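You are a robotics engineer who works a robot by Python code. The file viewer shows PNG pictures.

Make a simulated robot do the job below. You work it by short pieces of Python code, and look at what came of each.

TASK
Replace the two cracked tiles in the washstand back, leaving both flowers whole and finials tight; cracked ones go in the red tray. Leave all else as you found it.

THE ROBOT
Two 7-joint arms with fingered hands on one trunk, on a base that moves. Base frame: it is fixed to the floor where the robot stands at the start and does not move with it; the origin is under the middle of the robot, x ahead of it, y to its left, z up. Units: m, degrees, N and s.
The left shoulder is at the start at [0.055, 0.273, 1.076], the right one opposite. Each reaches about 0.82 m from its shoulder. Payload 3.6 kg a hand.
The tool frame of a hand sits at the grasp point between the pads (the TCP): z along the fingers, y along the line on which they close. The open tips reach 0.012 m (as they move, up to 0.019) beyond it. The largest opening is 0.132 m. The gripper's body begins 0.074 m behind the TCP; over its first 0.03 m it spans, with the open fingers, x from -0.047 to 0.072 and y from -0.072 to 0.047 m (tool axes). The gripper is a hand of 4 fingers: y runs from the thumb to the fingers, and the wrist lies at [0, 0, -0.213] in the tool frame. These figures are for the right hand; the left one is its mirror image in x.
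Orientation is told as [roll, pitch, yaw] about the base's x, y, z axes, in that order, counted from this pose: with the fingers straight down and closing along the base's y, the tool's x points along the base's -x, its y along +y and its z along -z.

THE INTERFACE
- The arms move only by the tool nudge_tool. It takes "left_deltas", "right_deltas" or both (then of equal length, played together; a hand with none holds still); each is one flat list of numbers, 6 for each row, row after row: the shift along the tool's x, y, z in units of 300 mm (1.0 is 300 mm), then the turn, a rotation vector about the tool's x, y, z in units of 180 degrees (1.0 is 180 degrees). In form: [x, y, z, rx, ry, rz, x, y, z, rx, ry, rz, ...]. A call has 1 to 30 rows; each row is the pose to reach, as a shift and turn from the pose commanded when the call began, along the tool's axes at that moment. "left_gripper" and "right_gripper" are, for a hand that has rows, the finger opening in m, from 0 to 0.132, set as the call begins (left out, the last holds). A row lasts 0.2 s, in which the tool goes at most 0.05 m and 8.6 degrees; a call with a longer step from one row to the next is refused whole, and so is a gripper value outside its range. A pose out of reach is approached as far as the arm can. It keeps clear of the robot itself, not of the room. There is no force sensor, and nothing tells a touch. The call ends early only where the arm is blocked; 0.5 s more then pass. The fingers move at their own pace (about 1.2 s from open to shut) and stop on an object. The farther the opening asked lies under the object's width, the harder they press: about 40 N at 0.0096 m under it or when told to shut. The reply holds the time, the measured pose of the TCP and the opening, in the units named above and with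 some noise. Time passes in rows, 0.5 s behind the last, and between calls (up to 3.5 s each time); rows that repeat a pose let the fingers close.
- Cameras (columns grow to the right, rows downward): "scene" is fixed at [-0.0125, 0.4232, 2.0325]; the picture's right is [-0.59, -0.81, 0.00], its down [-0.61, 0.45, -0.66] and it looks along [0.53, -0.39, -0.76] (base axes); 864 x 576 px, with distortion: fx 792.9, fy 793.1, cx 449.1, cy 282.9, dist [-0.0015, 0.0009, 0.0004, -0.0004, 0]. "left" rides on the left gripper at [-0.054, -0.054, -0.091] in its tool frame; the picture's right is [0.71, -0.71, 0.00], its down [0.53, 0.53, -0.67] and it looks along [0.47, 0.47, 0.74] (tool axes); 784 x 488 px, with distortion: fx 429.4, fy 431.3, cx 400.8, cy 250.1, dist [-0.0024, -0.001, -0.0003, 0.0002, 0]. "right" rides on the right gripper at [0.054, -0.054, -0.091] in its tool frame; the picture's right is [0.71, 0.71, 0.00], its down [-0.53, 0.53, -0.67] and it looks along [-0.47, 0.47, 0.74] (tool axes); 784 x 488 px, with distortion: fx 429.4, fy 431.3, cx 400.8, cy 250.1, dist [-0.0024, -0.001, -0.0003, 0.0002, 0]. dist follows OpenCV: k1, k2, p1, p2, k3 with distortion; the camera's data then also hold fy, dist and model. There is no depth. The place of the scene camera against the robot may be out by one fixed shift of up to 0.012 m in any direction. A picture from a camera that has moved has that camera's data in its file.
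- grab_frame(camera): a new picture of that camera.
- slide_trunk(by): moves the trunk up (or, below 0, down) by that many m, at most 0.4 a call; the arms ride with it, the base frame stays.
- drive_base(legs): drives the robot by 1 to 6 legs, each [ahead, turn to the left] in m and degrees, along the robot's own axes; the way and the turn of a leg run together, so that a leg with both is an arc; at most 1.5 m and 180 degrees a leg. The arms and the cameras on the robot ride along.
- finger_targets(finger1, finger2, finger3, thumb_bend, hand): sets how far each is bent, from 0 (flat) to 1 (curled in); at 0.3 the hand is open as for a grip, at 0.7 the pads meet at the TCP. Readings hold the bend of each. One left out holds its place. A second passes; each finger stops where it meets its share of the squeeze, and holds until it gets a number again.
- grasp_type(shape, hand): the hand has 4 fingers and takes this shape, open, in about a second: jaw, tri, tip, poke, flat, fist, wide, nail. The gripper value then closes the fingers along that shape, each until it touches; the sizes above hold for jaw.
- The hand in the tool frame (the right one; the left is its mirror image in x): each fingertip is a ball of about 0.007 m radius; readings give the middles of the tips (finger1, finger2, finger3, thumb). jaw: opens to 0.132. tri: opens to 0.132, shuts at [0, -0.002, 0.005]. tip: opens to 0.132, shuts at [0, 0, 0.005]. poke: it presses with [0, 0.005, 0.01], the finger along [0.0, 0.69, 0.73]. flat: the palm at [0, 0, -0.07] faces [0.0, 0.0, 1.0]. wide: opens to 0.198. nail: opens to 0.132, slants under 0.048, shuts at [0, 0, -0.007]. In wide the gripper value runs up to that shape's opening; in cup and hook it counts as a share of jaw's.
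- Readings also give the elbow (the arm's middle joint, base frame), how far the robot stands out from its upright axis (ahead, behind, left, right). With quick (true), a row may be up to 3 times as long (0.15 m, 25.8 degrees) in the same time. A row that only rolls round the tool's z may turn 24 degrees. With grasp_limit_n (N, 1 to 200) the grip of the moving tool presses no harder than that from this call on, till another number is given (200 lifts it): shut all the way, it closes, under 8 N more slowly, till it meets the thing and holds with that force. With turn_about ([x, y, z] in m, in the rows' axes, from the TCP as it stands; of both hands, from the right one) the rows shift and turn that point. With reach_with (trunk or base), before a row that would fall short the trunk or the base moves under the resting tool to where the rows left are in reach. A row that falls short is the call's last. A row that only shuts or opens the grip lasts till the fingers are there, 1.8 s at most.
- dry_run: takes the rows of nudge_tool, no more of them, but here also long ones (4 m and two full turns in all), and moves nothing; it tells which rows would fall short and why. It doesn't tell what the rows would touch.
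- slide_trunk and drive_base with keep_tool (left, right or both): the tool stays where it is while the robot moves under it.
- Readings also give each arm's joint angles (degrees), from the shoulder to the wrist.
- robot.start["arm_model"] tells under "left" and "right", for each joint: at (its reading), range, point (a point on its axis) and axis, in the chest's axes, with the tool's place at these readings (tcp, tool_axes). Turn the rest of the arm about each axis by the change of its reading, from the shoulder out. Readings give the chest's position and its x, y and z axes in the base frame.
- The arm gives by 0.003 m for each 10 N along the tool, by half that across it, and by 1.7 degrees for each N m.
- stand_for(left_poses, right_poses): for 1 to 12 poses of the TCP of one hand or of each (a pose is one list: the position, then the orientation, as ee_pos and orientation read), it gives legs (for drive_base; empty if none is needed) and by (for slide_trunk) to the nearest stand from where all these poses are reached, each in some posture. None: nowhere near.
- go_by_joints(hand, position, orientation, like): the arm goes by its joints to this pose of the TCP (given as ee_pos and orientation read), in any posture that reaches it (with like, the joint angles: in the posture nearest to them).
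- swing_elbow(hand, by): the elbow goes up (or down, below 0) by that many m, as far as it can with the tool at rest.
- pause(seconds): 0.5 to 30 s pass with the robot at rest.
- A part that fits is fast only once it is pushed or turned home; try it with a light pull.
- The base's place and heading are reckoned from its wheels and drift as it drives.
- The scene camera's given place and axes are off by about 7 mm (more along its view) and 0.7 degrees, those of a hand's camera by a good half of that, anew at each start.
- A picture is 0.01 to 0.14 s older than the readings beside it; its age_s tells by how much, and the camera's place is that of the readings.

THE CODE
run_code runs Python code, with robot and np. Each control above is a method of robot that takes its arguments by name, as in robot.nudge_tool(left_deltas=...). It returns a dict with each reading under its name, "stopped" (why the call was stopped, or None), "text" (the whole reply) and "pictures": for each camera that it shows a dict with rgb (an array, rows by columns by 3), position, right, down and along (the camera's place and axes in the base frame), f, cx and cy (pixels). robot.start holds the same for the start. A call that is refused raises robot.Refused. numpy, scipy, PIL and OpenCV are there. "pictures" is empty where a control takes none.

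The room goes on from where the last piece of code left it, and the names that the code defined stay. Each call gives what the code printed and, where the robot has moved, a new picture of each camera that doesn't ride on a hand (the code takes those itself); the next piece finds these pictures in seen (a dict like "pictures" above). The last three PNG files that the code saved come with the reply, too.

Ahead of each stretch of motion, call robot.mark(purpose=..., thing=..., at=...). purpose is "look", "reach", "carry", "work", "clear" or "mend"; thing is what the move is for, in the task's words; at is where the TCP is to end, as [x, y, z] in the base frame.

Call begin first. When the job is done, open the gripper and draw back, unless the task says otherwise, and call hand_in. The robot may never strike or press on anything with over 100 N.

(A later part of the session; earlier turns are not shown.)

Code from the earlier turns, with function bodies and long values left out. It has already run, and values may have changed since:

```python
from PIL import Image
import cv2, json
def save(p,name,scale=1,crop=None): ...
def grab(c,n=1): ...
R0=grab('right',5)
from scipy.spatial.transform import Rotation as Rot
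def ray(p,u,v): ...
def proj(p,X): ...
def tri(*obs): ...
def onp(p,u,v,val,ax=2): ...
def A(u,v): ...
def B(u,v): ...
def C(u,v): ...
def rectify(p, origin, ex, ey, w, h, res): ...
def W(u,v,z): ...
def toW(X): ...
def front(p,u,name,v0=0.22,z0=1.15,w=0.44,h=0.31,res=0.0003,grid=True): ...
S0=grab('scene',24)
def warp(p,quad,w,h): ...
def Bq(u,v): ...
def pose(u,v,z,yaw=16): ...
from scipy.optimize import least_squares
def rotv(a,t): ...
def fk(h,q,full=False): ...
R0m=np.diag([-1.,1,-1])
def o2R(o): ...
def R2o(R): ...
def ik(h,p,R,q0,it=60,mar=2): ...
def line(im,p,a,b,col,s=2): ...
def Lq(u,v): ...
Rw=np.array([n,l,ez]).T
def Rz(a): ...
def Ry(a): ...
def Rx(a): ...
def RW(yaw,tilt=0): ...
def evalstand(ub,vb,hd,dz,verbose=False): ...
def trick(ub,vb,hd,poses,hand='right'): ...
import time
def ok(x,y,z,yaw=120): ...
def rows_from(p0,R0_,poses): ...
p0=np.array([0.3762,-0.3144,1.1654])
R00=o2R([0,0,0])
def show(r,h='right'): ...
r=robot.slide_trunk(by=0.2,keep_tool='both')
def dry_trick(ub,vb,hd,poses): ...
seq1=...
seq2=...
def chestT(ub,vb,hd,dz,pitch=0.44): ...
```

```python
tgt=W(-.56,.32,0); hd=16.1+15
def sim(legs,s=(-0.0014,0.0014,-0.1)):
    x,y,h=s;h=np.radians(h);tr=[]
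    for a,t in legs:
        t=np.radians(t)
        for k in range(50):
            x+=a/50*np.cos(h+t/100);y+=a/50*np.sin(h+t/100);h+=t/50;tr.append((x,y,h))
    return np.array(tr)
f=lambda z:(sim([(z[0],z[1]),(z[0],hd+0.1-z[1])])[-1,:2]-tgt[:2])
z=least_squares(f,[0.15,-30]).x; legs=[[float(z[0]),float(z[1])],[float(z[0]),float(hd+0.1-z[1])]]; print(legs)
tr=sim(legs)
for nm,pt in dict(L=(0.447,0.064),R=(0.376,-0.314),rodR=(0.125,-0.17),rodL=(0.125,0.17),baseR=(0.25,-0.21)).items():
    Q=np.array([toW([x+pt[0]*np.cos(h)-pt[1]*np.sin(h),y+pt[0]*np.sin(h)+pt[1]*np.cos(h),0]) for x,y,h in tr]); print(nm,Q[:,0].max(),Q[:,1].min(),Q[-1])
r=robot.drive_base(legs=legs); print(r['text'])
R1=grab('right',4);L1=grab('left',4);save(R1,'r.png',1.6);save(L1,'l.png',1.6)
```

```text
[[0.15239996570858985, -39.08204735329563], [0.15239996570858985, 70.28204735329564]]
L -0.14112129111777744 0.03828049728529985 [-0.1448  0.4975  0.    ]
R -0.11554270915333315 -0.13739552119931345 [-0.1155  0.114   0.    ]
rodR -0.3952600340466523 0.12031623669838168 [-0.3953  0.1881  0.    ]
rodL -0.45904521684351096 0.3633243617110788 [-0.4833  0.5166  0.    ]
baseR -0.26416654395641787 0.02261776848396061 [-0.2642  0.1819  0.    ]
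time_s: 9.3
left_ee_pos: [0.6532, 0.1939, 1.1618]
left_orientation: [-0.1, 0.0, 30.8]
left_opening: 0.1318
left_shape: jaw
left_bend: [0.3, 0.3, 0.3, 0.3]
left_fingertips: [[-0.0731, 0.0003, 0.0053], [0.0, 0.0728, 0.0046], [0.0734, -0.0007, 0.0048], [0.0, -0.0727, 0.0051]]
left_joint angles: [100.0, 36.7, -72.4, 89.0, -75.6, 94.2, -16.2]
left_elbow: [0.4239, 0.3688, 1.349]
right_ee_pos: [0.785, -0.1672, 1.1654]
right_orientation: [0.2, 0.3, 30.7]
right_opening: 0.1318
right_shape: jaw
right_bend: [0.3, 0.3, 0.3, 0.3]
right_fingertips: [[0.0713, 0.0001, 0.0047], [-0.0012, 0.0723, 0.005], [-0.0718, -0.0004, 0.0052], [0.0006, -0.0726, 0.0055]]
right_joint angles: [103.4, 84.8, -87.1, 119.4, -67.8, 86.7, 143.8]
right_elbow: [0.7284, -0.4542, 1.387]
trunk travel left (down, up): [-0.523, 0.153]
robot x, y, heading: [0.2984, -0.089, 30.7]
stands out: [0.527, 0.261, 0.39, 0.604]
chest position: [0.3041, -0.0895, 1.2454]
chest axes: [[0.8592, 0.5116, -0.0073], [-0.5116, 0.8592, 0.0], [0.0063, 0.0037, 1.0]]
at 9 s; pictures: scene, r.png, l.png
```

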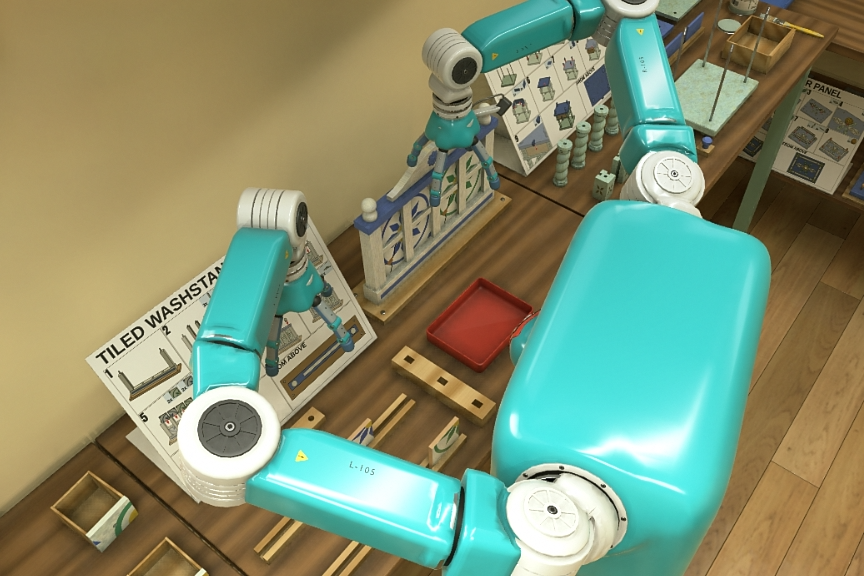

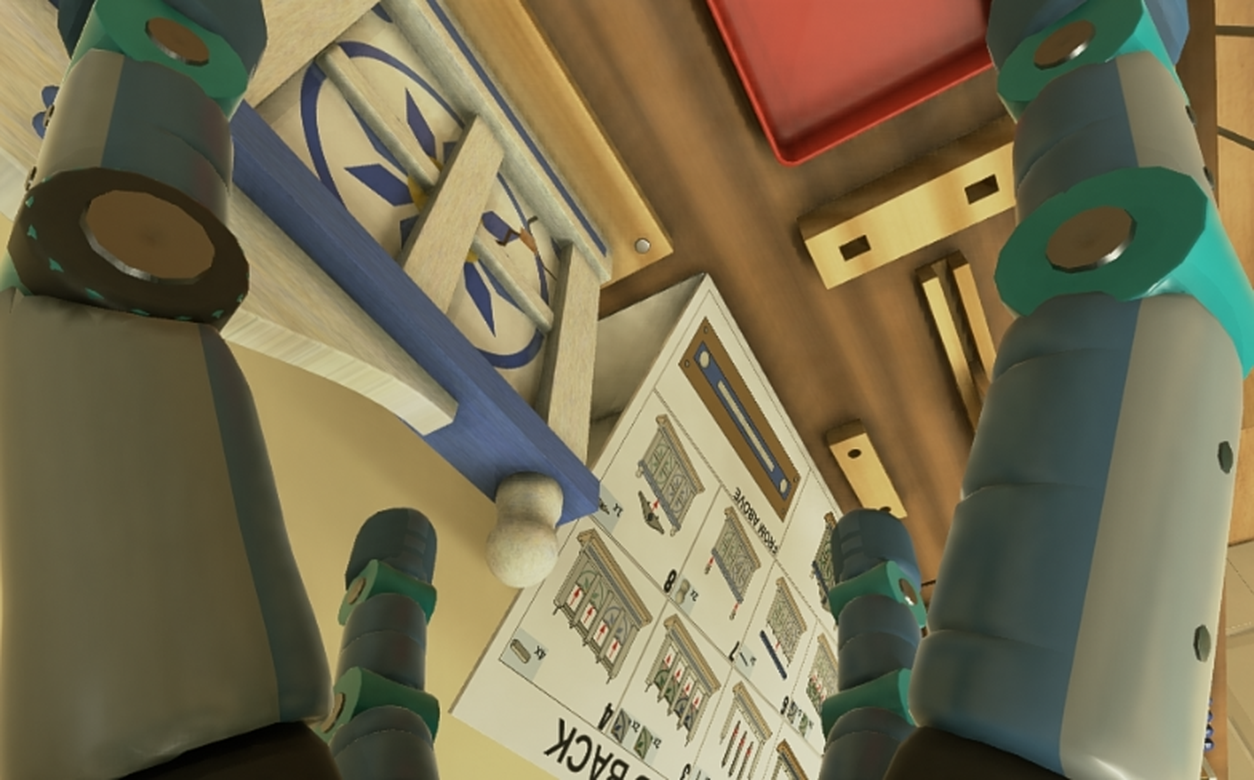

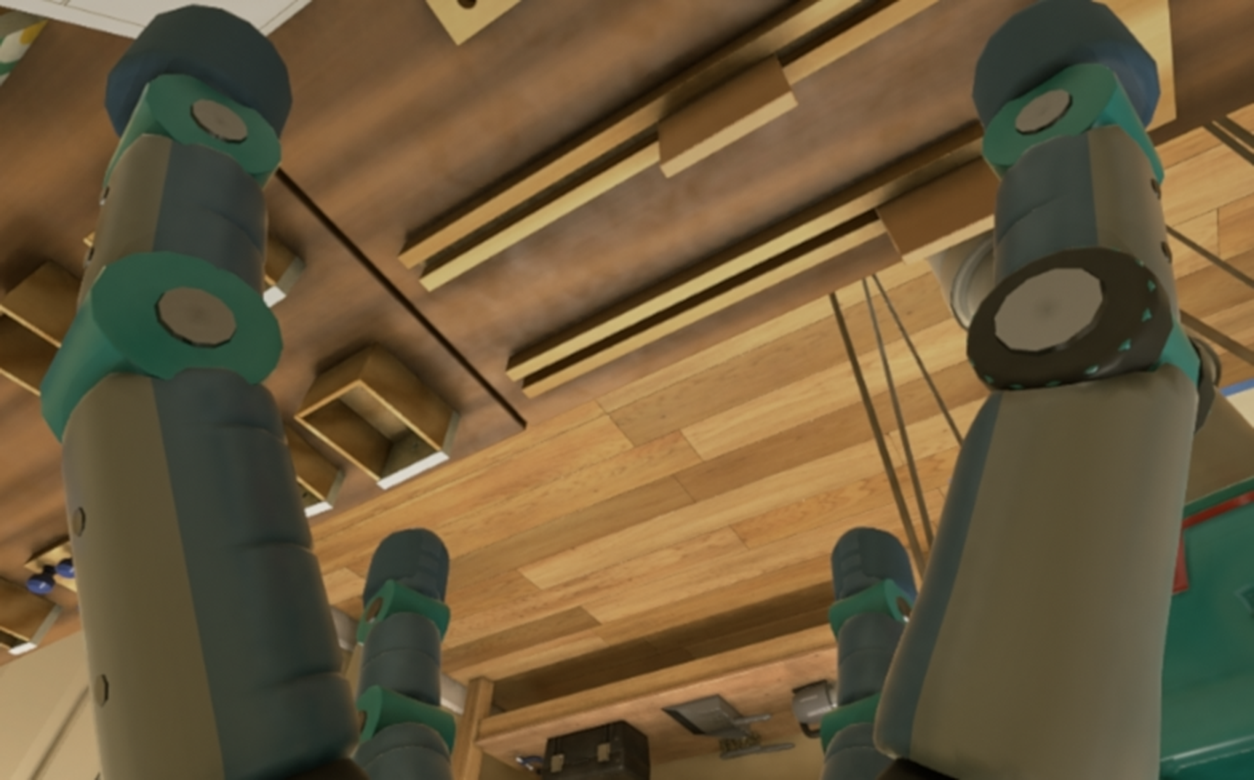

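```python
for i in range(4):
    r=robot.grab_frame(camera='right');p=r['pictures']['right'];print(p['position'],p['along'],p['right'],[k for k in r.keys()])
r=robot.dry_run(right_deltas=[0,0,0,0,0,0]);print(r)
S1=grab('scene',10)
save(R1,'a.png',4,(130,0,450,400))
save(S1,'b.png',5,(330,260,560,480))
```

```text
[ 0.7654 -0.2418  1.2547] [ 0.1629  0.647  -0.7449] [-0.969   0.2472  0.0027] ['stopped', 'text', 'taken', 'pictures']
[ 0.7654 -0.2418  1.2547] [ 0.1629  0.647  -0.7449] [-0.969   0.2472  0.0027] ['stopped', 'text', 'taken', 'pictures']
[ 0.7654 -0.2418  1.2547] [ 0.1629  0.647  -0.7449] [-0.969   0.2472  0.0027] ['stopped', 'text', 'taken', 'pictures']
[ 0.7654 -0.2418  1.2547] [ 0.1629  0.647  -0.7449] [-0.969   0.2472  0.0027] ['stopped', 'text', 'taken', 'pictures']
{'stopped': None, 'text': 'every row is in reach\nright fingertips at the last pose, as now bent (base frame): [[0.722, -0.204, 1.162], [0.747, -0.106, 1.161], [0.846, -0.131, 1.161], [0.821, -0.23, 1.161]]', 'every row is in reach': '', 'right fingertips at the last pose, as now bent (base frame)': [[0.722, -0.204, 1.162], [0.747, -0.106, 1.161], [0.846, -0.131, 1.161], [0.821, -0.23, 1.161]], 'pictures': {}}
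at 9 s; pictures: scene, a.png, b.png
```

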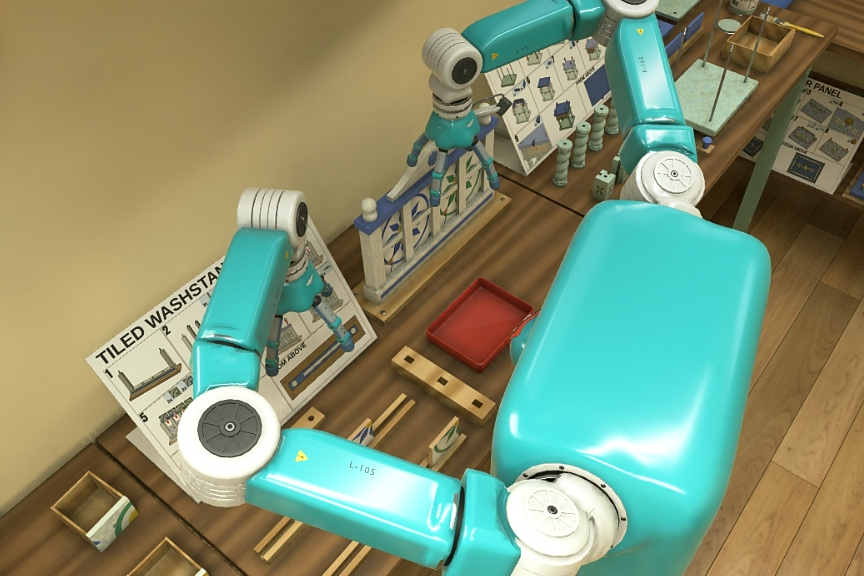

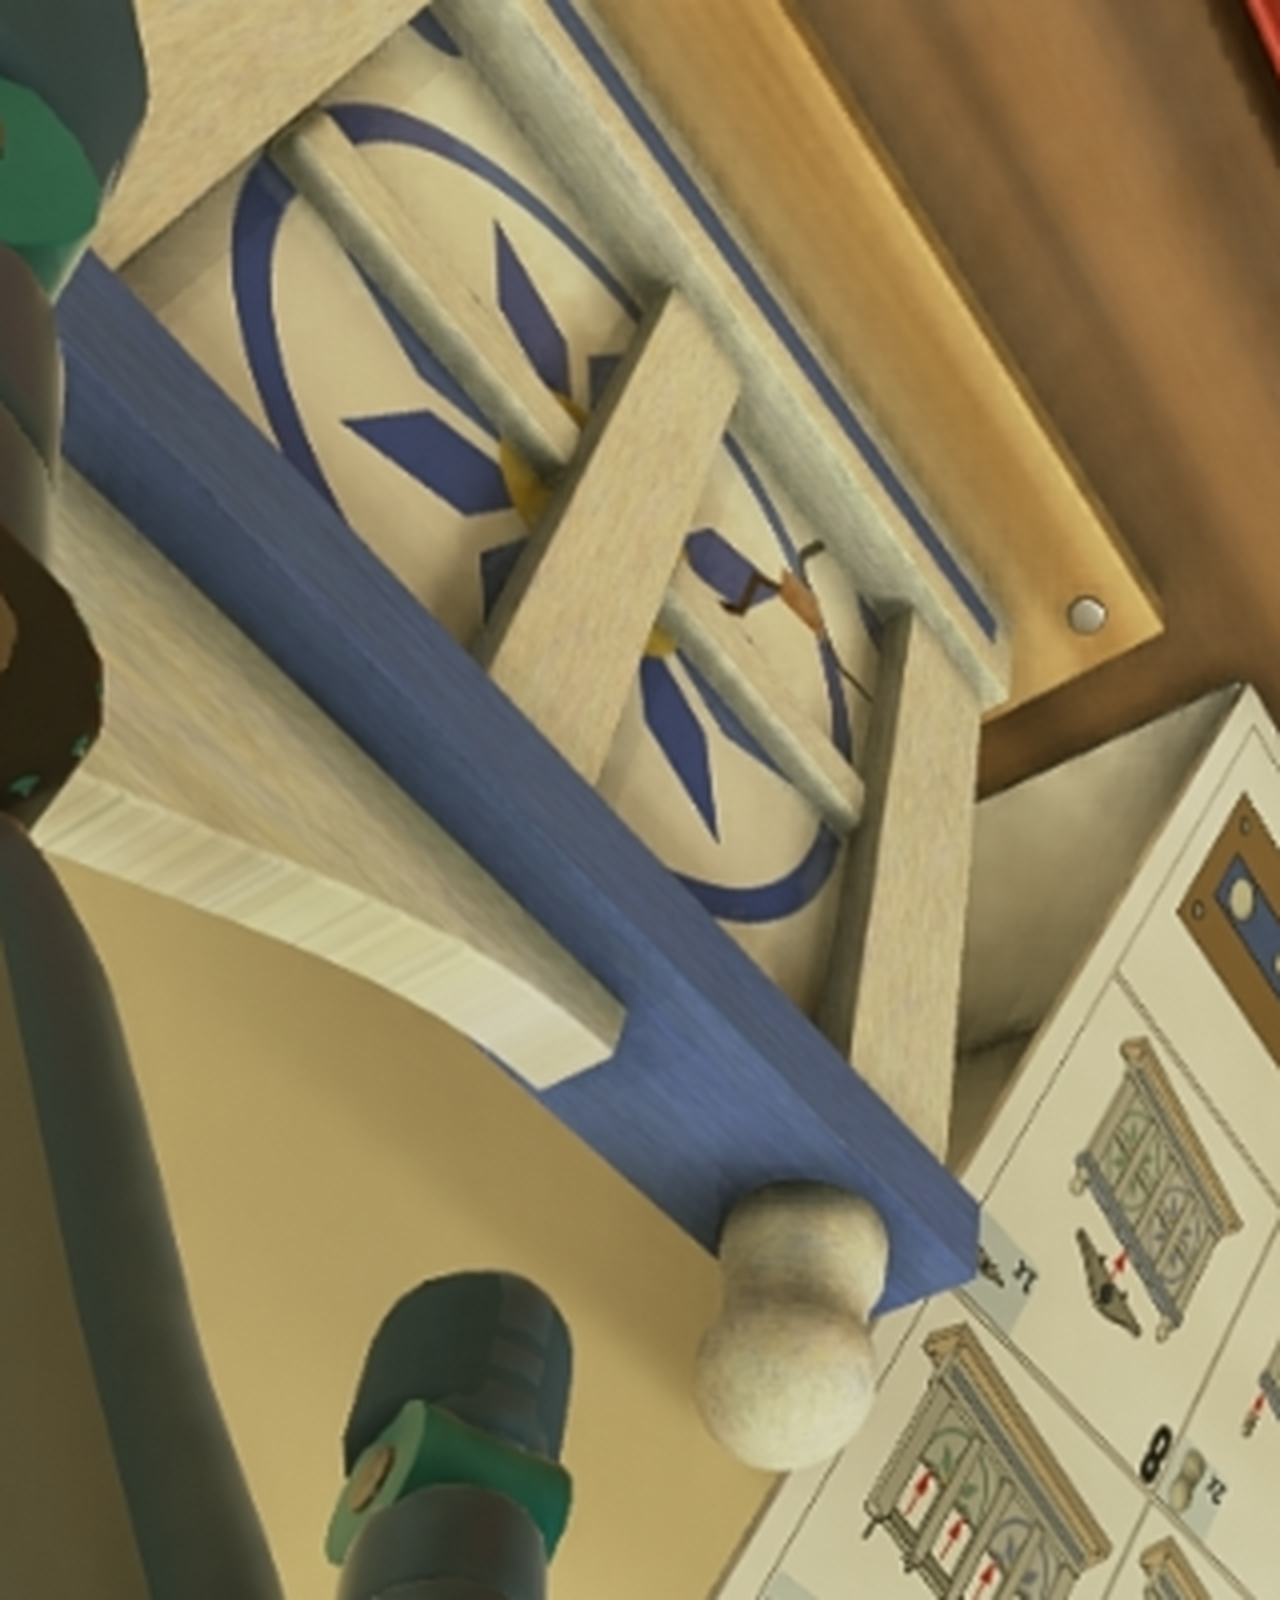

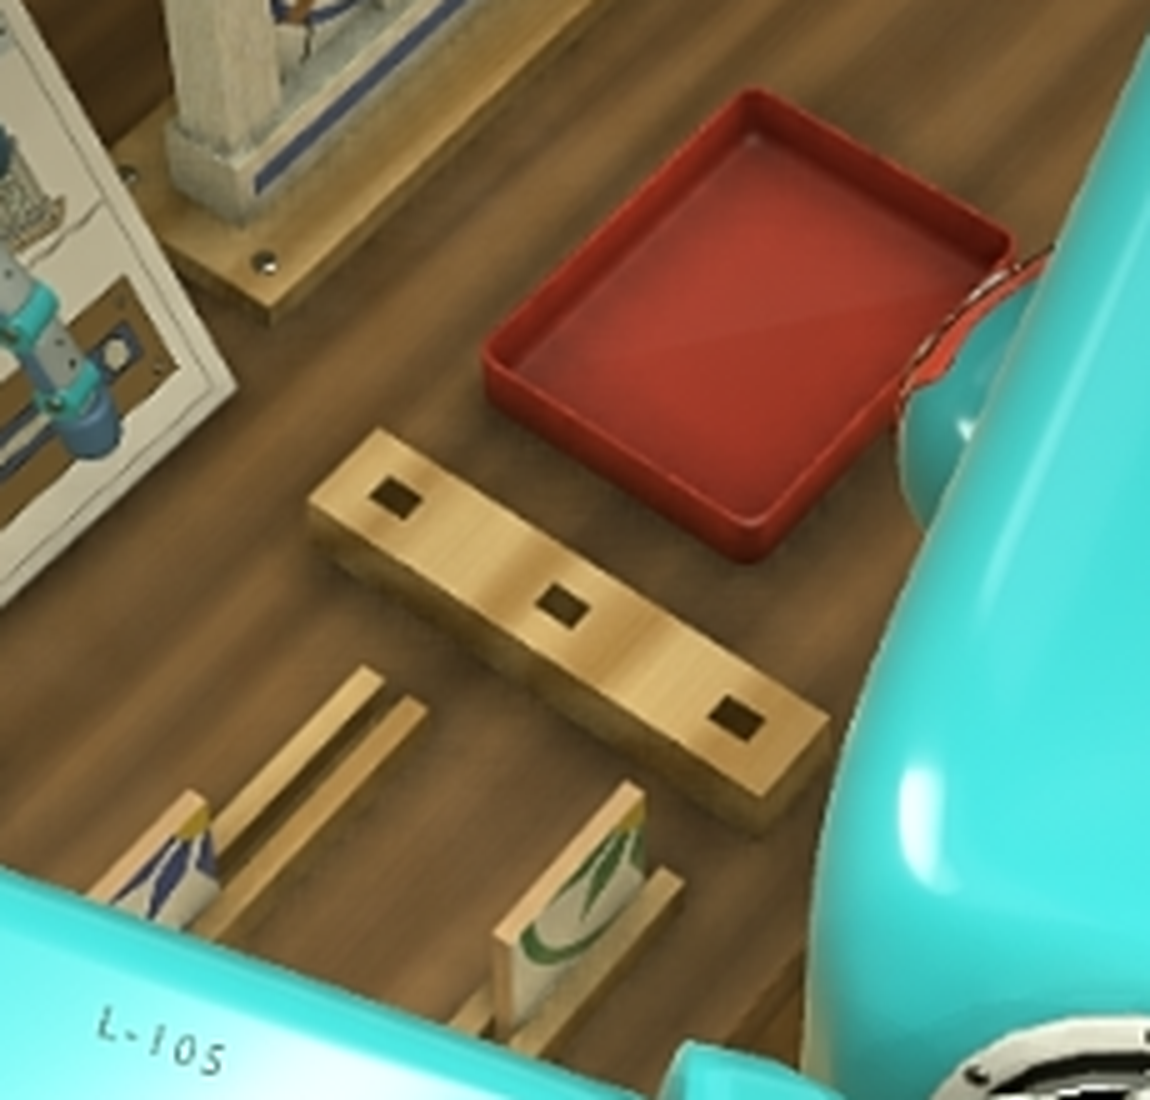

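```python
def D(u,v): return (R1,130+u/4-.5,v/4-.5)
def E(u,v): return (R1,u/1.6-.5,v/1.6-.5)
def F(u,v): return (S1,330+u/5-.5,260+v/5-.5)
for nme,o in dict(screw=(A(257,1335),D(1086,614)),basecorner=(A(265,1390),D(1162,630)),ball=(A(175,692),D(785,1383)),railFL=(A(172,843),D(977,1275)),crest=(A(311,652),D(615,1052)),crestB=(A(281,631),D(541,1089)),sq3=(F(396,497),E(855,248)),sq2=(F(562,606),E(983,188)),boardtop=((S0,80+880/4-.5,190+38/4-.5),E(453,713)),boardbot=(B(549,232),D(1243,682)),rh1=(B(285,553),E(854,453))).items():
    X,e=tri(*o);print(nme,toW(X),np.round(e,4))
print(toW(tri(C(548,489),D(1086,614))[0]),tri(C(548,489),D(1086,614))[1])
print('ball r',88/4/429.4*np.linalg.norm(tri(A(175,692),D(785,1383))[0]-R1['position'])*np.cos(np.radians(16))**1.5)
```

```text
screw [-0.0372  0.1978  0.8669] [0.0007 0.0007]
basecorner [-0.0519  0.2121  0.8652] [0. 0.]
ball [-0.0017  0.17    1.1029] [0. 0.]
railFL [-0.0184  0.1942  1.0724] [0.0004 0.0004]
crest [-0.0075  0.1185  1.0828] [0.0007 0.0007]
crestB [0.0048 0.1178 1.084 ] [0.0004 0.0004]
sq3 [-0.1522  0.2582  0.881 ] [0.0006 0.0006]
sq2 [-0.2277  0.2586  0.8811] [0.0009 0.0009]
boardtop [0.0899 0.2402 1.1149] [0.0009 0.0009]
boardbot [-0.0604  0.2428  0.8538] [0.0001 0.0001]
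rh1 [-0.0911  0.4466  0.8672] [0.0002 0.0002]
[-0.036   0.2017  0.8608] [np.float64(0.0010944992718348945), np.float64(0.0010944992718349214)]
ball r 0.012728810636569806
at 9 s; pictures: none, as the robot has not moved
```

```python
rng=np.random.default_rng(0)
LAST=dict(right=None,left=None)
def get_cmd(h,guess,N=12):
    obs=[]
    for i in range(N):
        t=rng.uniform(-.25,.25,3); rv=np.array([0,0,rng.uniform(-1.5,1.5)])+rng.uniform(-.4,.4,3)
        r=robot.dry_run(**{h+'_deltas':[float(x) for x in list(t/.3)+list(rv/np.pi)]})
        obs.append((t,Rot.from_rotvec(rv).as_matrix(),np.array(r[h+' fingertips at the last pose, as now bent (base frame)'])))
    p,R=guess
    def res(x):
        Rc=R@Rot.from_rotvec(x[3:6]).as_matrix();tips=x[6:].reshape(4,3)
        return np.concatenate([(p+x[:3]+(t+tips@Q.T)@Rc.T-T_).ravel() for t,Q,T_ in obs])
    s=least_squares(res,np.zeros(18)); x=s.x
    return p+x[:3],R@Rot.from_rotvec(x[3:6]).as_matrix(),x[6:].reshape(4,3),np.std(s.fun)
t=time.time()
cr=get_cmd('right',(np.array([0.785,-0.1672,1.1654]),o2R([0.2,0.3,30.7])),20);print(cr[0],R2o(cr[1]),cr[2],cr[3])
cl=get_cmd('left',(np.array([0.6532,0.1939,1.1618]),o2R([-.1,0,30.8])),8);print(cl[0],R2o(cl[1]),cl[2],cl[3]);print(time.time()-t)
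def camT(p):
    M=np.array([p['right'],p['down'],p['along']]).T; U,_,Vt=np.linalg.svd(M); return np.array(p['position']),U@Vt
for p,(tp_,o) in [(R0,([0.3758,-0.3134,1.1654],[0,.2,0])),(R1,([0.785,-0.1672,1.1654],[.2,.3,30.7]))]:
    c,M=camT(p);Rt=o2R(o);print(Rt.T@(c-tp_),(Rt.T@M).T.ravel())
```

```text
[ 0.7842 -0.1676  1.1663] [ 0.0715  0.1259 30.7244] [[ 0.0721 -0.      0.0049]
 [-0.      0.0719  0.0049]
 [-0.072   0.0001  0.0049]
 [-0.     -0.073   0.0048]] 0.00029194236286484955
[0.6517 0.1938 1.1642] [-0.0201  0.0565 30.7944] [[-0.073  -0.      0.0053]
 [ 0.      0.073   0.005 ]
 [ 0.0729 -0.      0.0051]
 [-0.     -0.0732  0.0052]] 0.00027774085394733874
6.60507345199585
[ 0.0546 -0.0567 -0.09  ] [ 0.7084  0.7058 -0.0004 -0.5249  0.5265 -0.6687 -0.4718  0.474   0.7435]
[ 0.0554 -0.0538 -0.0892] [ 0.707   0.7072  0.0034 -0.5246  0.5277 -0.6681 -0.4743  0.4705  0.7441]
at 9 s; pictures: scene
```

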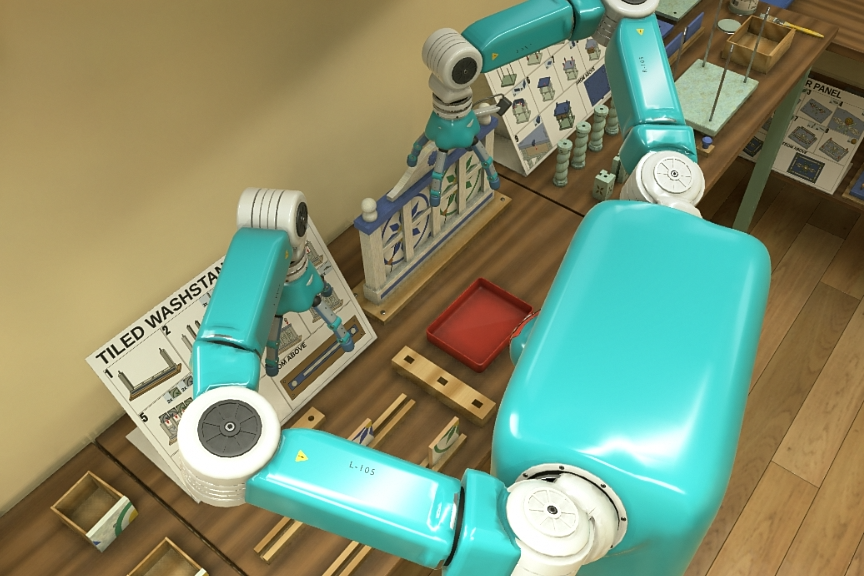

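```python
CMD={'right':(cr[0].copy(),cr[1].copy()),'left':(cl[0].copy(),cl[1].copy())}
def cmdW(h='right'):
    p,R=CMD[h]; return toW(p),Rw.T@R
def yawtilt(R):
    # R in W; returns yaw and the lean (rotvec about u,v in deg)
    M=R@R0m.T; zax=M[:,2]; ax=np.cross([0,0,1],zax); s=np.linalg.norm(ax)
    rv=ax/s*np.arcsin(min(1,s)) if s>1e-9 else np.zeros(3)
    Q=Rot.from_rotvec(rv).as_matrix().T@M
    return np.degrees(np.arctan2(Q[1,0],Q[0,0])),np.degrees(rv[:2])
def RW(yaw,tilt=0,roll=0): return Rot.from_rotvec(np.radians([roll,-tilt,0])).as_matrix()@Rz(yaw)@R0m
def state(h='right'):
    p,R=cmdW(h);y,ln=yawtilt(R);y+=360*np.round((YAW[h]-y)/360);return np.r_[p,y,-ln[1],ln[0]]
YAW={'right':14.6,'left':14.7}
def wp(w):
    w=list(w); return np.array(w+[0]*(6-len(w)),float)
def path(wps,h='right',step=0.035,ang=8.0,blend=0.0,ease=True,N=None,roll_only=False):
    pts=[state(h)]+[wp(w) for w in wps]
    def dist(a,b):
        d=b-a; return max(np.linalg.norm(d[:3])/step,np.linalg.norm(d[3:])/ang)
    dense=[pts[0]]
    for i in range(1,len(pts)):
        a,b=pts[i-1],pts[i]
        bl=blend[i-1] if isinstance(blend,(list,tuple)) and i<len(pts)-1 else (0 if isinstance(blend,(list,tuple)) else blend)
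        if i<len(pts)-1 and bl>0:
            c=pts[i+1];f1=min(.5,bl/max(1e-6,np.linalg.norm((b-a)[:3])));f2=min(.5,bl/max(1e-6,np.linalg.norm((c-b)[:3])))
            s_=b+(a-b)*f1;e_=b+(c-b)*f2
            for t in np.linspace(0,1,12): dense.append((1-t)**2*s_+2*t*(1-t)*b+t*t*e_)
        else: dense.append(b)
    dense=np.array(dense);s=np.r_[0,np.cumsum([dist(a,b)+1e-9 for a,b in zip(dense[:-1],dense[1:])])]
    L=s[-1]
    if N is None: N=int(np.ceil(L+(1.2 if ease and L>1.5 else 0)-1e-6))
    N=max(N,1)
    w=np.ones(N)
    if ease and N>=4: w[0]=0.5;w[-1]=0.3
    if ease and N>=4 and L/w.sum()>1.0001 : w=np.ones(N)
    ts=np.cumsum(w)/w.sum()*L
    return [np.array([np.interp(t,s,dense[:,k]) for k in range(6)]) for t in ts]
def basepose(w): return W(*w[:3]),Rw@RW(w[3],w[4],w[5])
LOG=[]
def run(right=None,left=None,grip=None,lgrip=None,limit=None,dry=False,quiet=False,**kw):
    P_={k:v for k,v in dict(right=right,left=left).items() if v is not None}
    N=max(len(v) for v in P_.values())
    P_={k:list(v)+[v[-1]]*(N-len(v)) for k,v in P_.items()}
    if dry:
        r=robot.dry_run(**{h+'_deltas':rows_from(*CMD[h],[basepose(w) for w in v[:30]]) for h,v in P_.items()}); print(N,r['text'].split('\n')[0] if 'every row' in r['text'] else r['text']); return r
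    for i in range(0,N,30):
        a={h+'_deltas':rows_from(*CMD[h],[basepose(w) for w in v[i:i+30]]) for h,v in P_.items()}
        if grip is not None and i==0: a['right_gripper']=float(grip)
        if lgrip is not None and i==0: a['left_gripper']=float(lgrip)
        if limit is not None: a['grasp_limit_n']=limit
        r=robot.nudge_tool(**a,**kw); LOG.append(r)
        for h,v in P_.items():
            w=v[i:i+30][-1]; CMD[h]=basepose(w); YAW[h]=w[3]
        if r['stopped']:
            print('STOPPED',r['text'])
            for h in P_:
                c=get_cmd(h,(np.array(r[h+'_ee_pos']),o2R(r[h+'_orientation'])),12); CMD[h]=(c[0],c[1])
            break
    if not quiet: rep(r)
    return r
MP=np.array([0.054,-0.054,-0.091]); MR=np.array([[0.70711,0.70711,0],[-0.5257,0.5257,-0.6688],[-0.4729,0.4729,0.7435]]).T
c,M=camT(R1);print('mount',CMD['right'][1].T@(c-CMD['right'][0]),(CMD['right'][1].T@M).T.ravel())
def toolpose(p):
    c,M=camT(p);Rt=M@MR.T;return c-Rt@MP,Rt
def rep(r):
    p=robot.grab_frame(camera='right')['pictures']['right'];t,Rt=toolpose(p);y,ln=yawtilt(Rw.T@Rt);s=state()
    print('t=%.1f'%r['time_s'],'cmd',s,'\n   err mm',((toW(t)-s[:3])*1000).round(2),'deg',np.round([(y-s[3]+180)%360-180,-ln[1]-s[4],ln[0]-s[5]],2),'open',r['right_opening'],'q',r['right_joint angles'])
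    print('   tips',r['right_fingertips'],r['right_bend'])
def mark(purpose,thing,w): robot.mark(purpose=purpose,thing=thing,at=[float(x) for x in W(*w[:3])])
print(state(),state('left'))
pl=path([(-.25,.58,1.15,14.7),(-.44,.76,1.05,14.7)],'left',blend=.1)
pr=path([(-.0017,.170,1.150,-5)],N=len(pl))
run(pr,pl,dry=True)
```

```text
mount [ 0.0543 -0.054  -0.0884] [ 0.7067  0.7075 -0.0003 -0.5269  0.526  -0.6676 -0.4722  0.472   0.7445]
[-0.1077  0.0763  1.1663 14.6243 -0.1399  0.0374] [-0.1347  0.4603  1.1642 14.6944 -0.0496 -0.0338]
14 every row is in reach
at 9 s; pictures: scene
```

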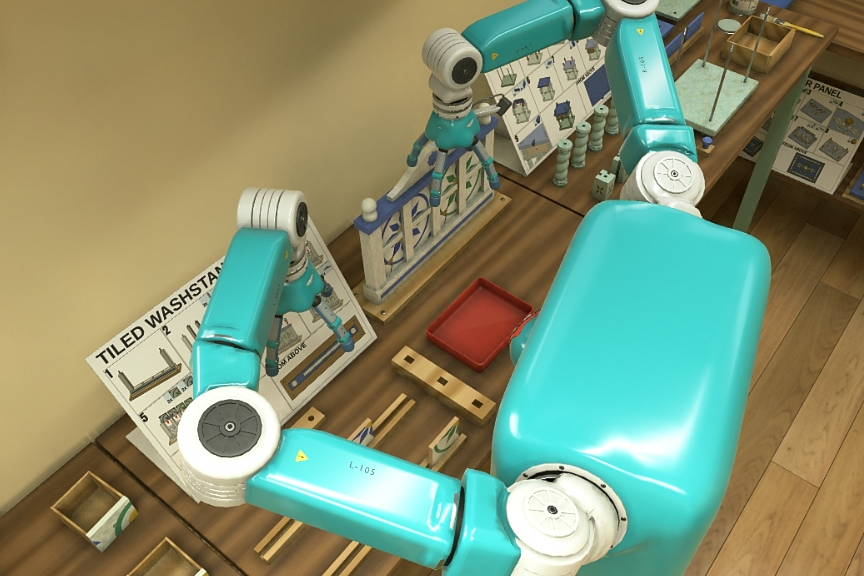

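```python
mark('reach','left finial',(-.0017,.170,1.103))
r=run(pr,pl,grip=0.06)
R2=grab('right',4);save(R2,'r.png',2)
```

```text
t=13.5 cmd [-0.0017  0.17    1.15   -5.     -0.      0.    ] 
   err mm [-0.34  0.65 -2.32] deg [-0.02  0.08  0.01] open 0.0604 q [101.8, 59.9, -89.0, 88.7, -70.1, 86.1, 157.1]
   tips [[0.0373, 0.0, 0.0055], [0.0002, 0.0377, 0.0049], [-0.0368, -0.0001, 0.0054], [0.0006, -0.0354, 0.0054]] [0.52, 0.52, 0.52, 0.52]
at 13 s; pictures: scene, r.png
```

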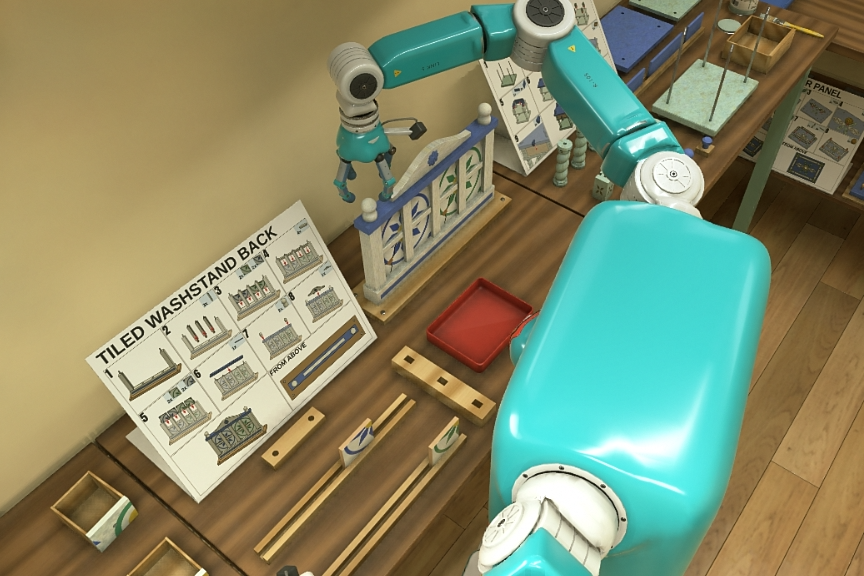

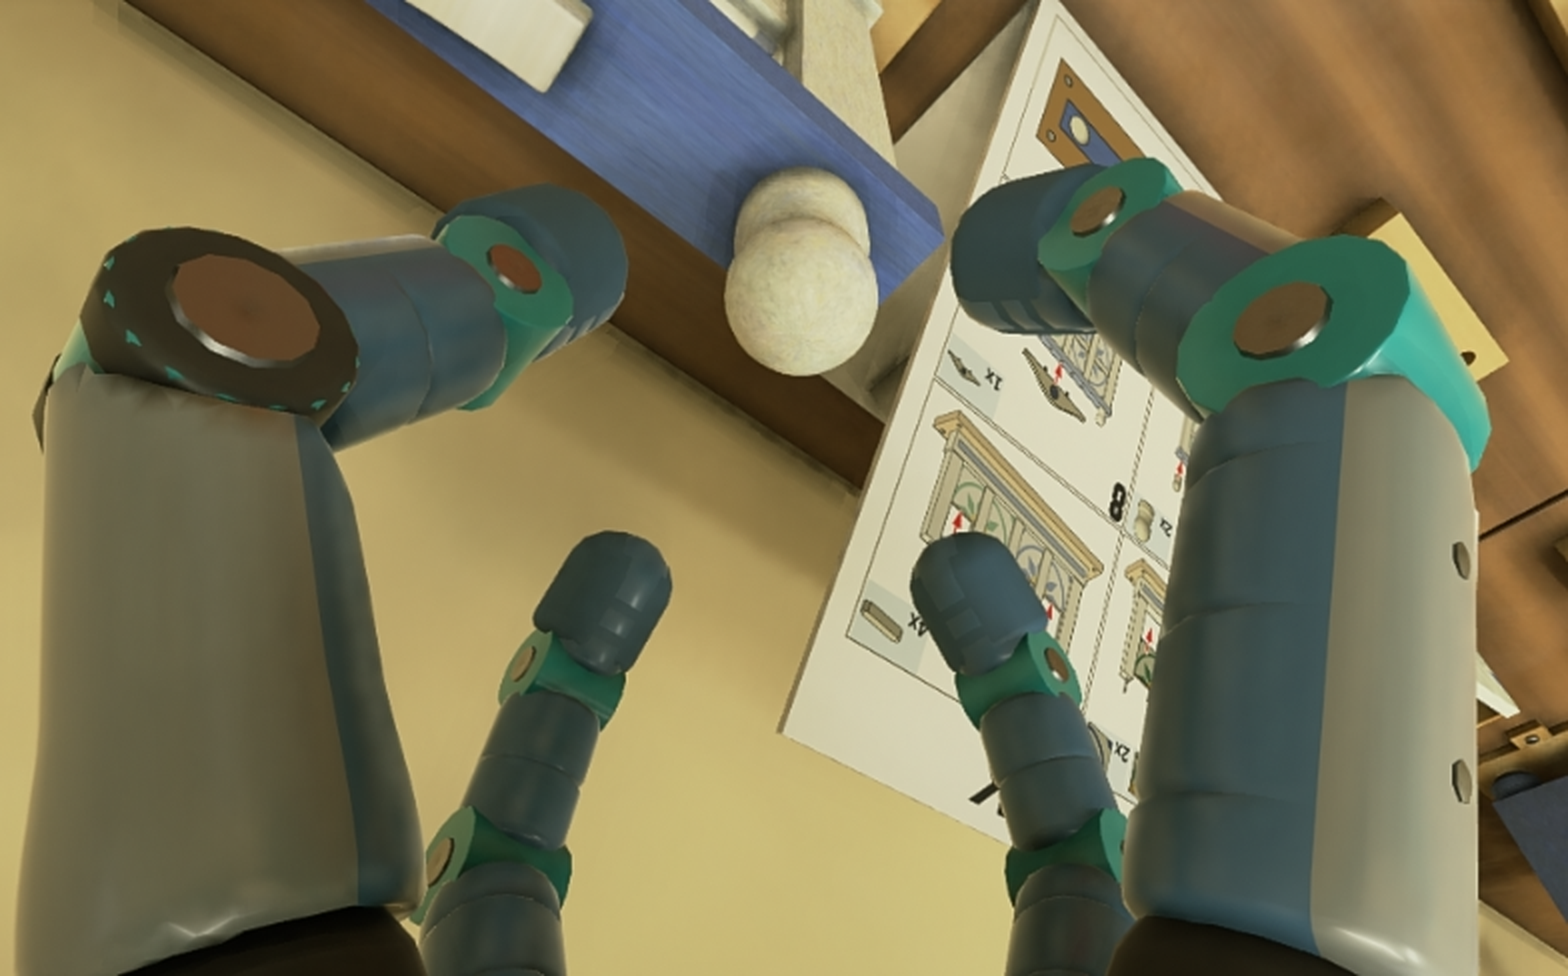

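```python
def draw_tips(p,tips,name,s=2):
    im=cv2.resize(p['rgb'],None,fx=s,fy=s,interpolation=cv2.INTER_CUBIC)
    t,Rt=toolpose(p)
    for T_ in list(tips)+[[0,0,0.005]]:
        X=t+Rt@np.array(T_);u=(proj(p,X)+.5)*s;d=(X-p['position'])@p['along']
        cv2.circle(im,(int(u[0]),int(u[1])),int(0.007*p['f']/d*s),(255,0,0),1,cv2.LINE_AA);cv2.circle(im,(int(u[0]),int(u[1])),2,(255,0,0),-1)
    Image.fromarray(im).save(name)
draw_tips(R2,[[.037,0,.005],[0,.037,.005],[-.037,0,.005],[0,-.037,.005]],'a.png')
def G(u,v): return (R2,u/2-.5,v/2-.5)
for nme,o in dict(ball=(G(801,298),D(785,1383)),railFL=(G(944,240),D(977,1275)),crestB=(G(545,93),D(541,1089)),boardtop=(G(782,735),E(453,713))).items():
    X,e=tri(*o);print(nme,toW(X),np.round(e,4))
print([ (np.array(x['right_ee_pos'])-CMD['right'][0]) for x in LOG])
```

```text
ball [-0.0037  0.1683  1.1047] [0.0004 0.0004]
railFL [-0.0194  0.193   1.074 ] [0.0004 0.0004]
crestB [0.0033 0.1175 1.0845] [0.0005 0.0005]
boardtop [0.0923 0.243  1.1126] [0.0003 0.0003]
[array([ 0.0003,  0.0019, -0.0001])]
at 13 s; pictures: a.png
```

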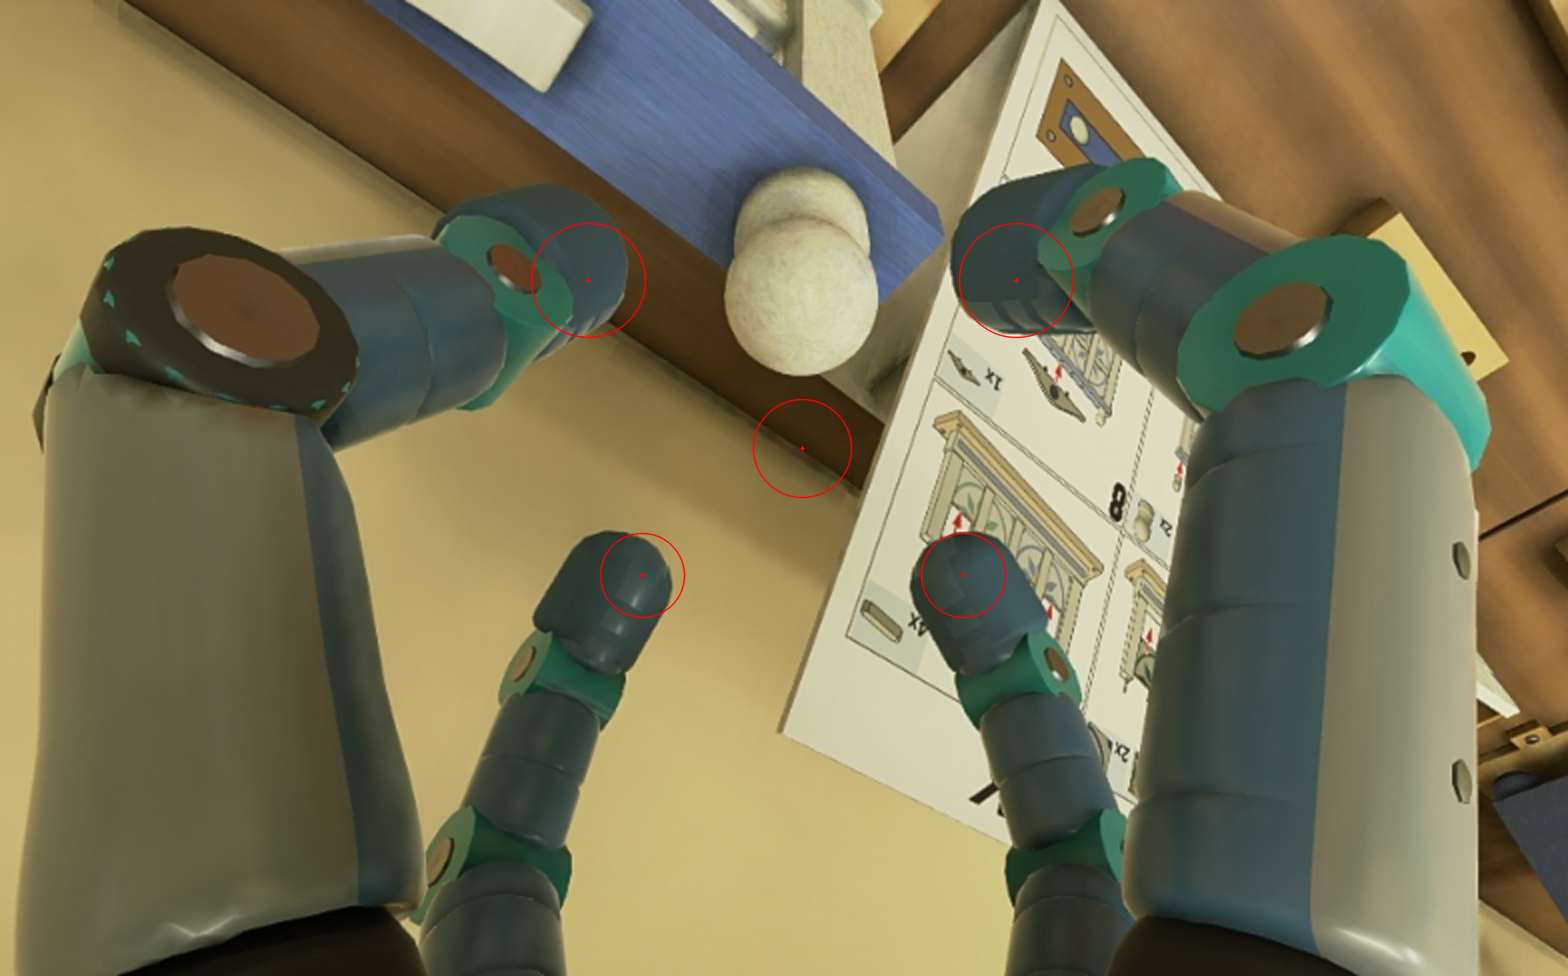

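```python
FL=np.array([-.003,.1700,1.108])
r=run(path([(*FL,-10)],step=0.02),grip=0.045,quiet=True)
R3=grab('right',3)
r=run([state()],grip=0.0,limit=40)
R4=grab('right',3);save(R3,'a.png',2);save(R4,'r.png',2)
```

```text
t=16.2 cmd [ -0.003   0.17    1.108 -10.     -0.      0.   ] 
   err mm [-1.61  0.22  0.31] deg [-0.05 -0.03 -0.06] open 0.0201 q [98.5, 59.6, -90.8, 91.1, -72.6, 81.7, 163.3]
   tips [[0.0136, 0.0002, 0.0038], [-0.0002, 0.0199, 0.005], [-0.0157, 0.0, 0.0044], [-0.0001, -0.0113, 0.0031]] [0.67, 0.62, 0.65, 0.65]
at 16 s; pictures: scene, a.png, r.png
```

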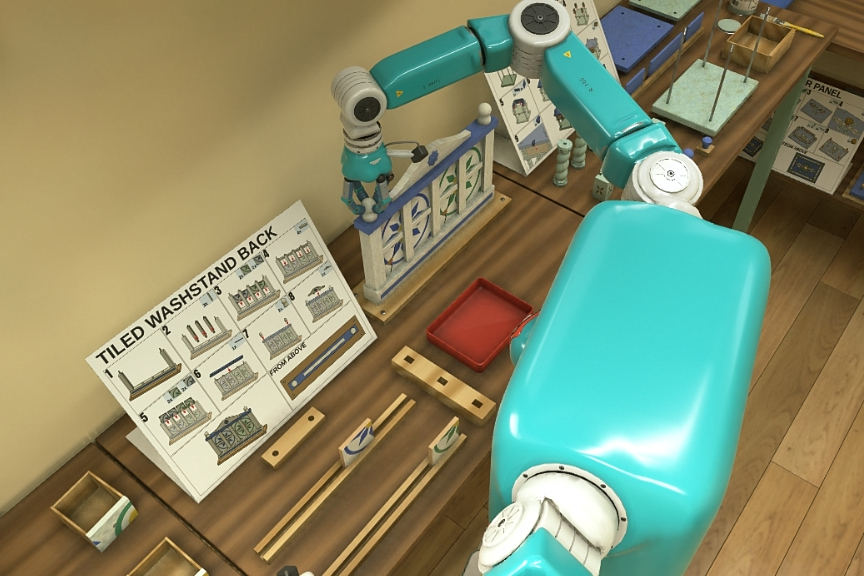

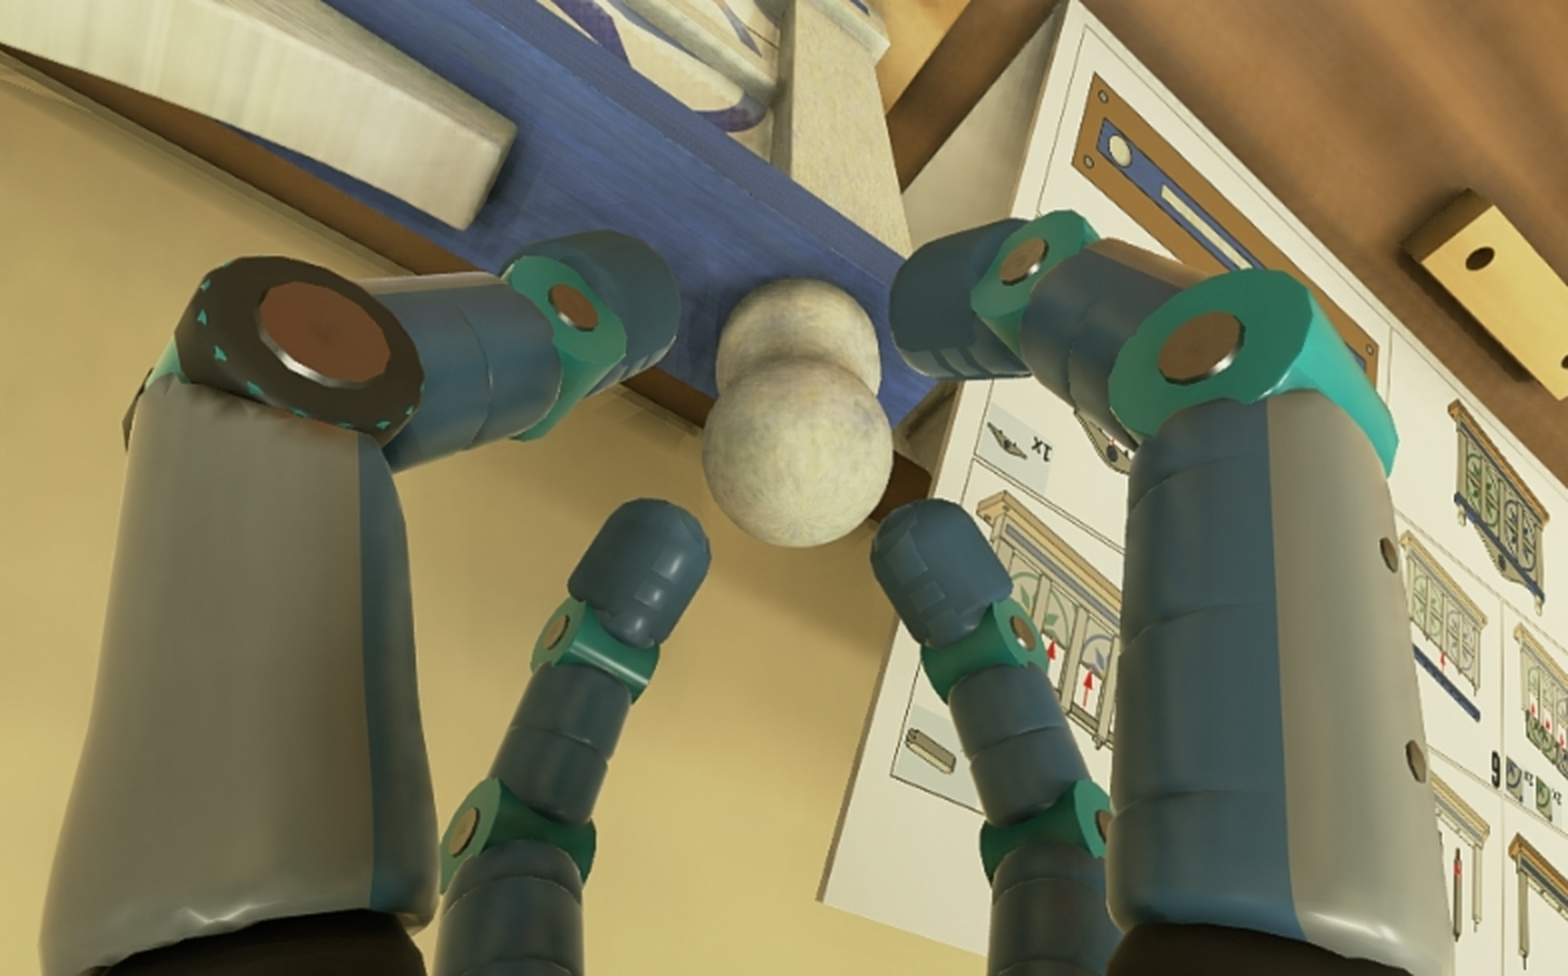

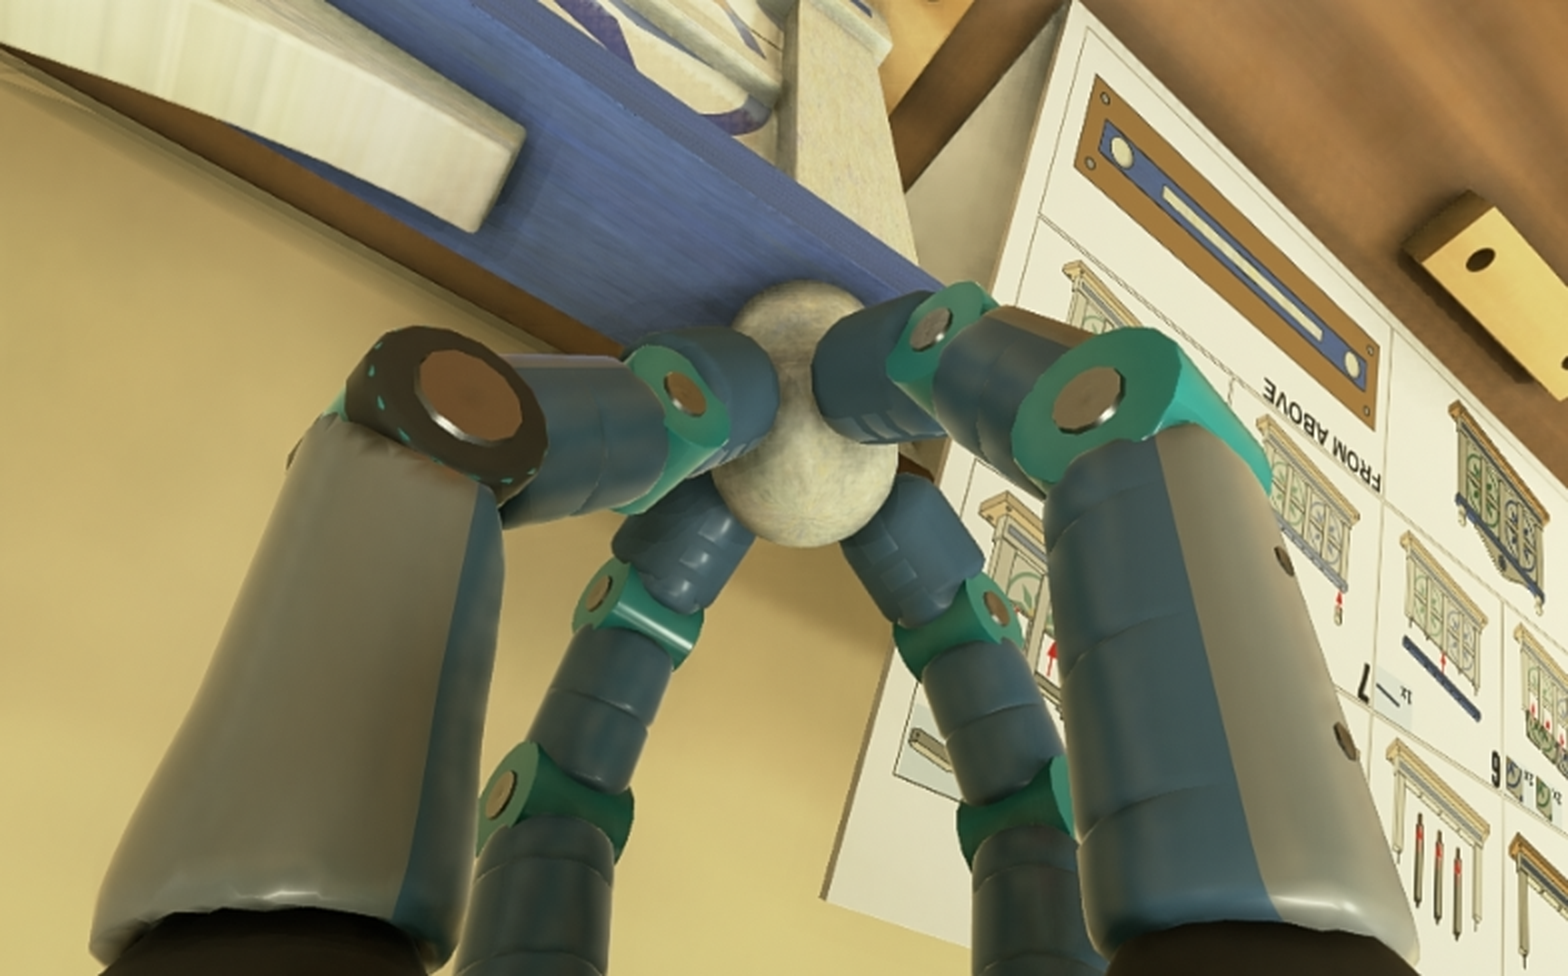

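```python
mark('work','left finial',FL)
FL=np.array([-.0035,.1707,1.108])
r=run(path([(FL[0],FL[1],1.1085,80)],ang=8.5,ease=False))
R5=grab('right',3);save(R5,'r.png',2)
for p in (R1,R2,R3,R4,R5):
    t,Rt=toolpose(p);print(toW(t),yawtilt(Rw.T@Rt))
print([toW(x['right_ee_pos']) for x in LOG])
```

```text
t=18.9 cmd [-0.0035  0.1707  1.1085 80.     -0.      0.    ] 
   err mm [ 5.27 -0.6   0.31] deg [-0.29  0.08 -0.03] open 0.0207 q [93.9, 59.0, -83.7, 90.0, -76.2, 85.5, 74.1]
   tips [[0.0136, 0.0, 0.0036], [-0.0002, 0.0189, 0.0037], [-0.0157, 0.0, 0.0044], [-0.0001, -0.0104, 0.0026]] [0.67, 0.63, 0.65, 0.65]
[-0.108   0.0761  1.1635] (np.float64(14.58986157601504), array([-0.029 ,  0.1984]))
[-0.002   0.1707  1.1477] (np.float64(-5.023186161827734), array([ 0.0131, -0.0755]))
[-0.0038  0.1703  1.1078] (np.float64(-10.089115477204771), array([-0.1305,  0.0375]))
[-0.0046  0.1702  1.1083] (np.float64(-10.046878474248377), array([-0.0585,  0.0325]))
[0.0018 0.1701 1.1088] (np.float64(79.70606634167326), array([-0.0274, -0.078 ]))
[array([-0.0009,  0.1718,  1.1499]), array([-0.0028,  0.1716,  1.1082]), array([-0.0039,  0.1692,  1.1106]), array([0.0028, 0.1711, 1.1095])]
at 19 s; pictures: scene, r.png
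```

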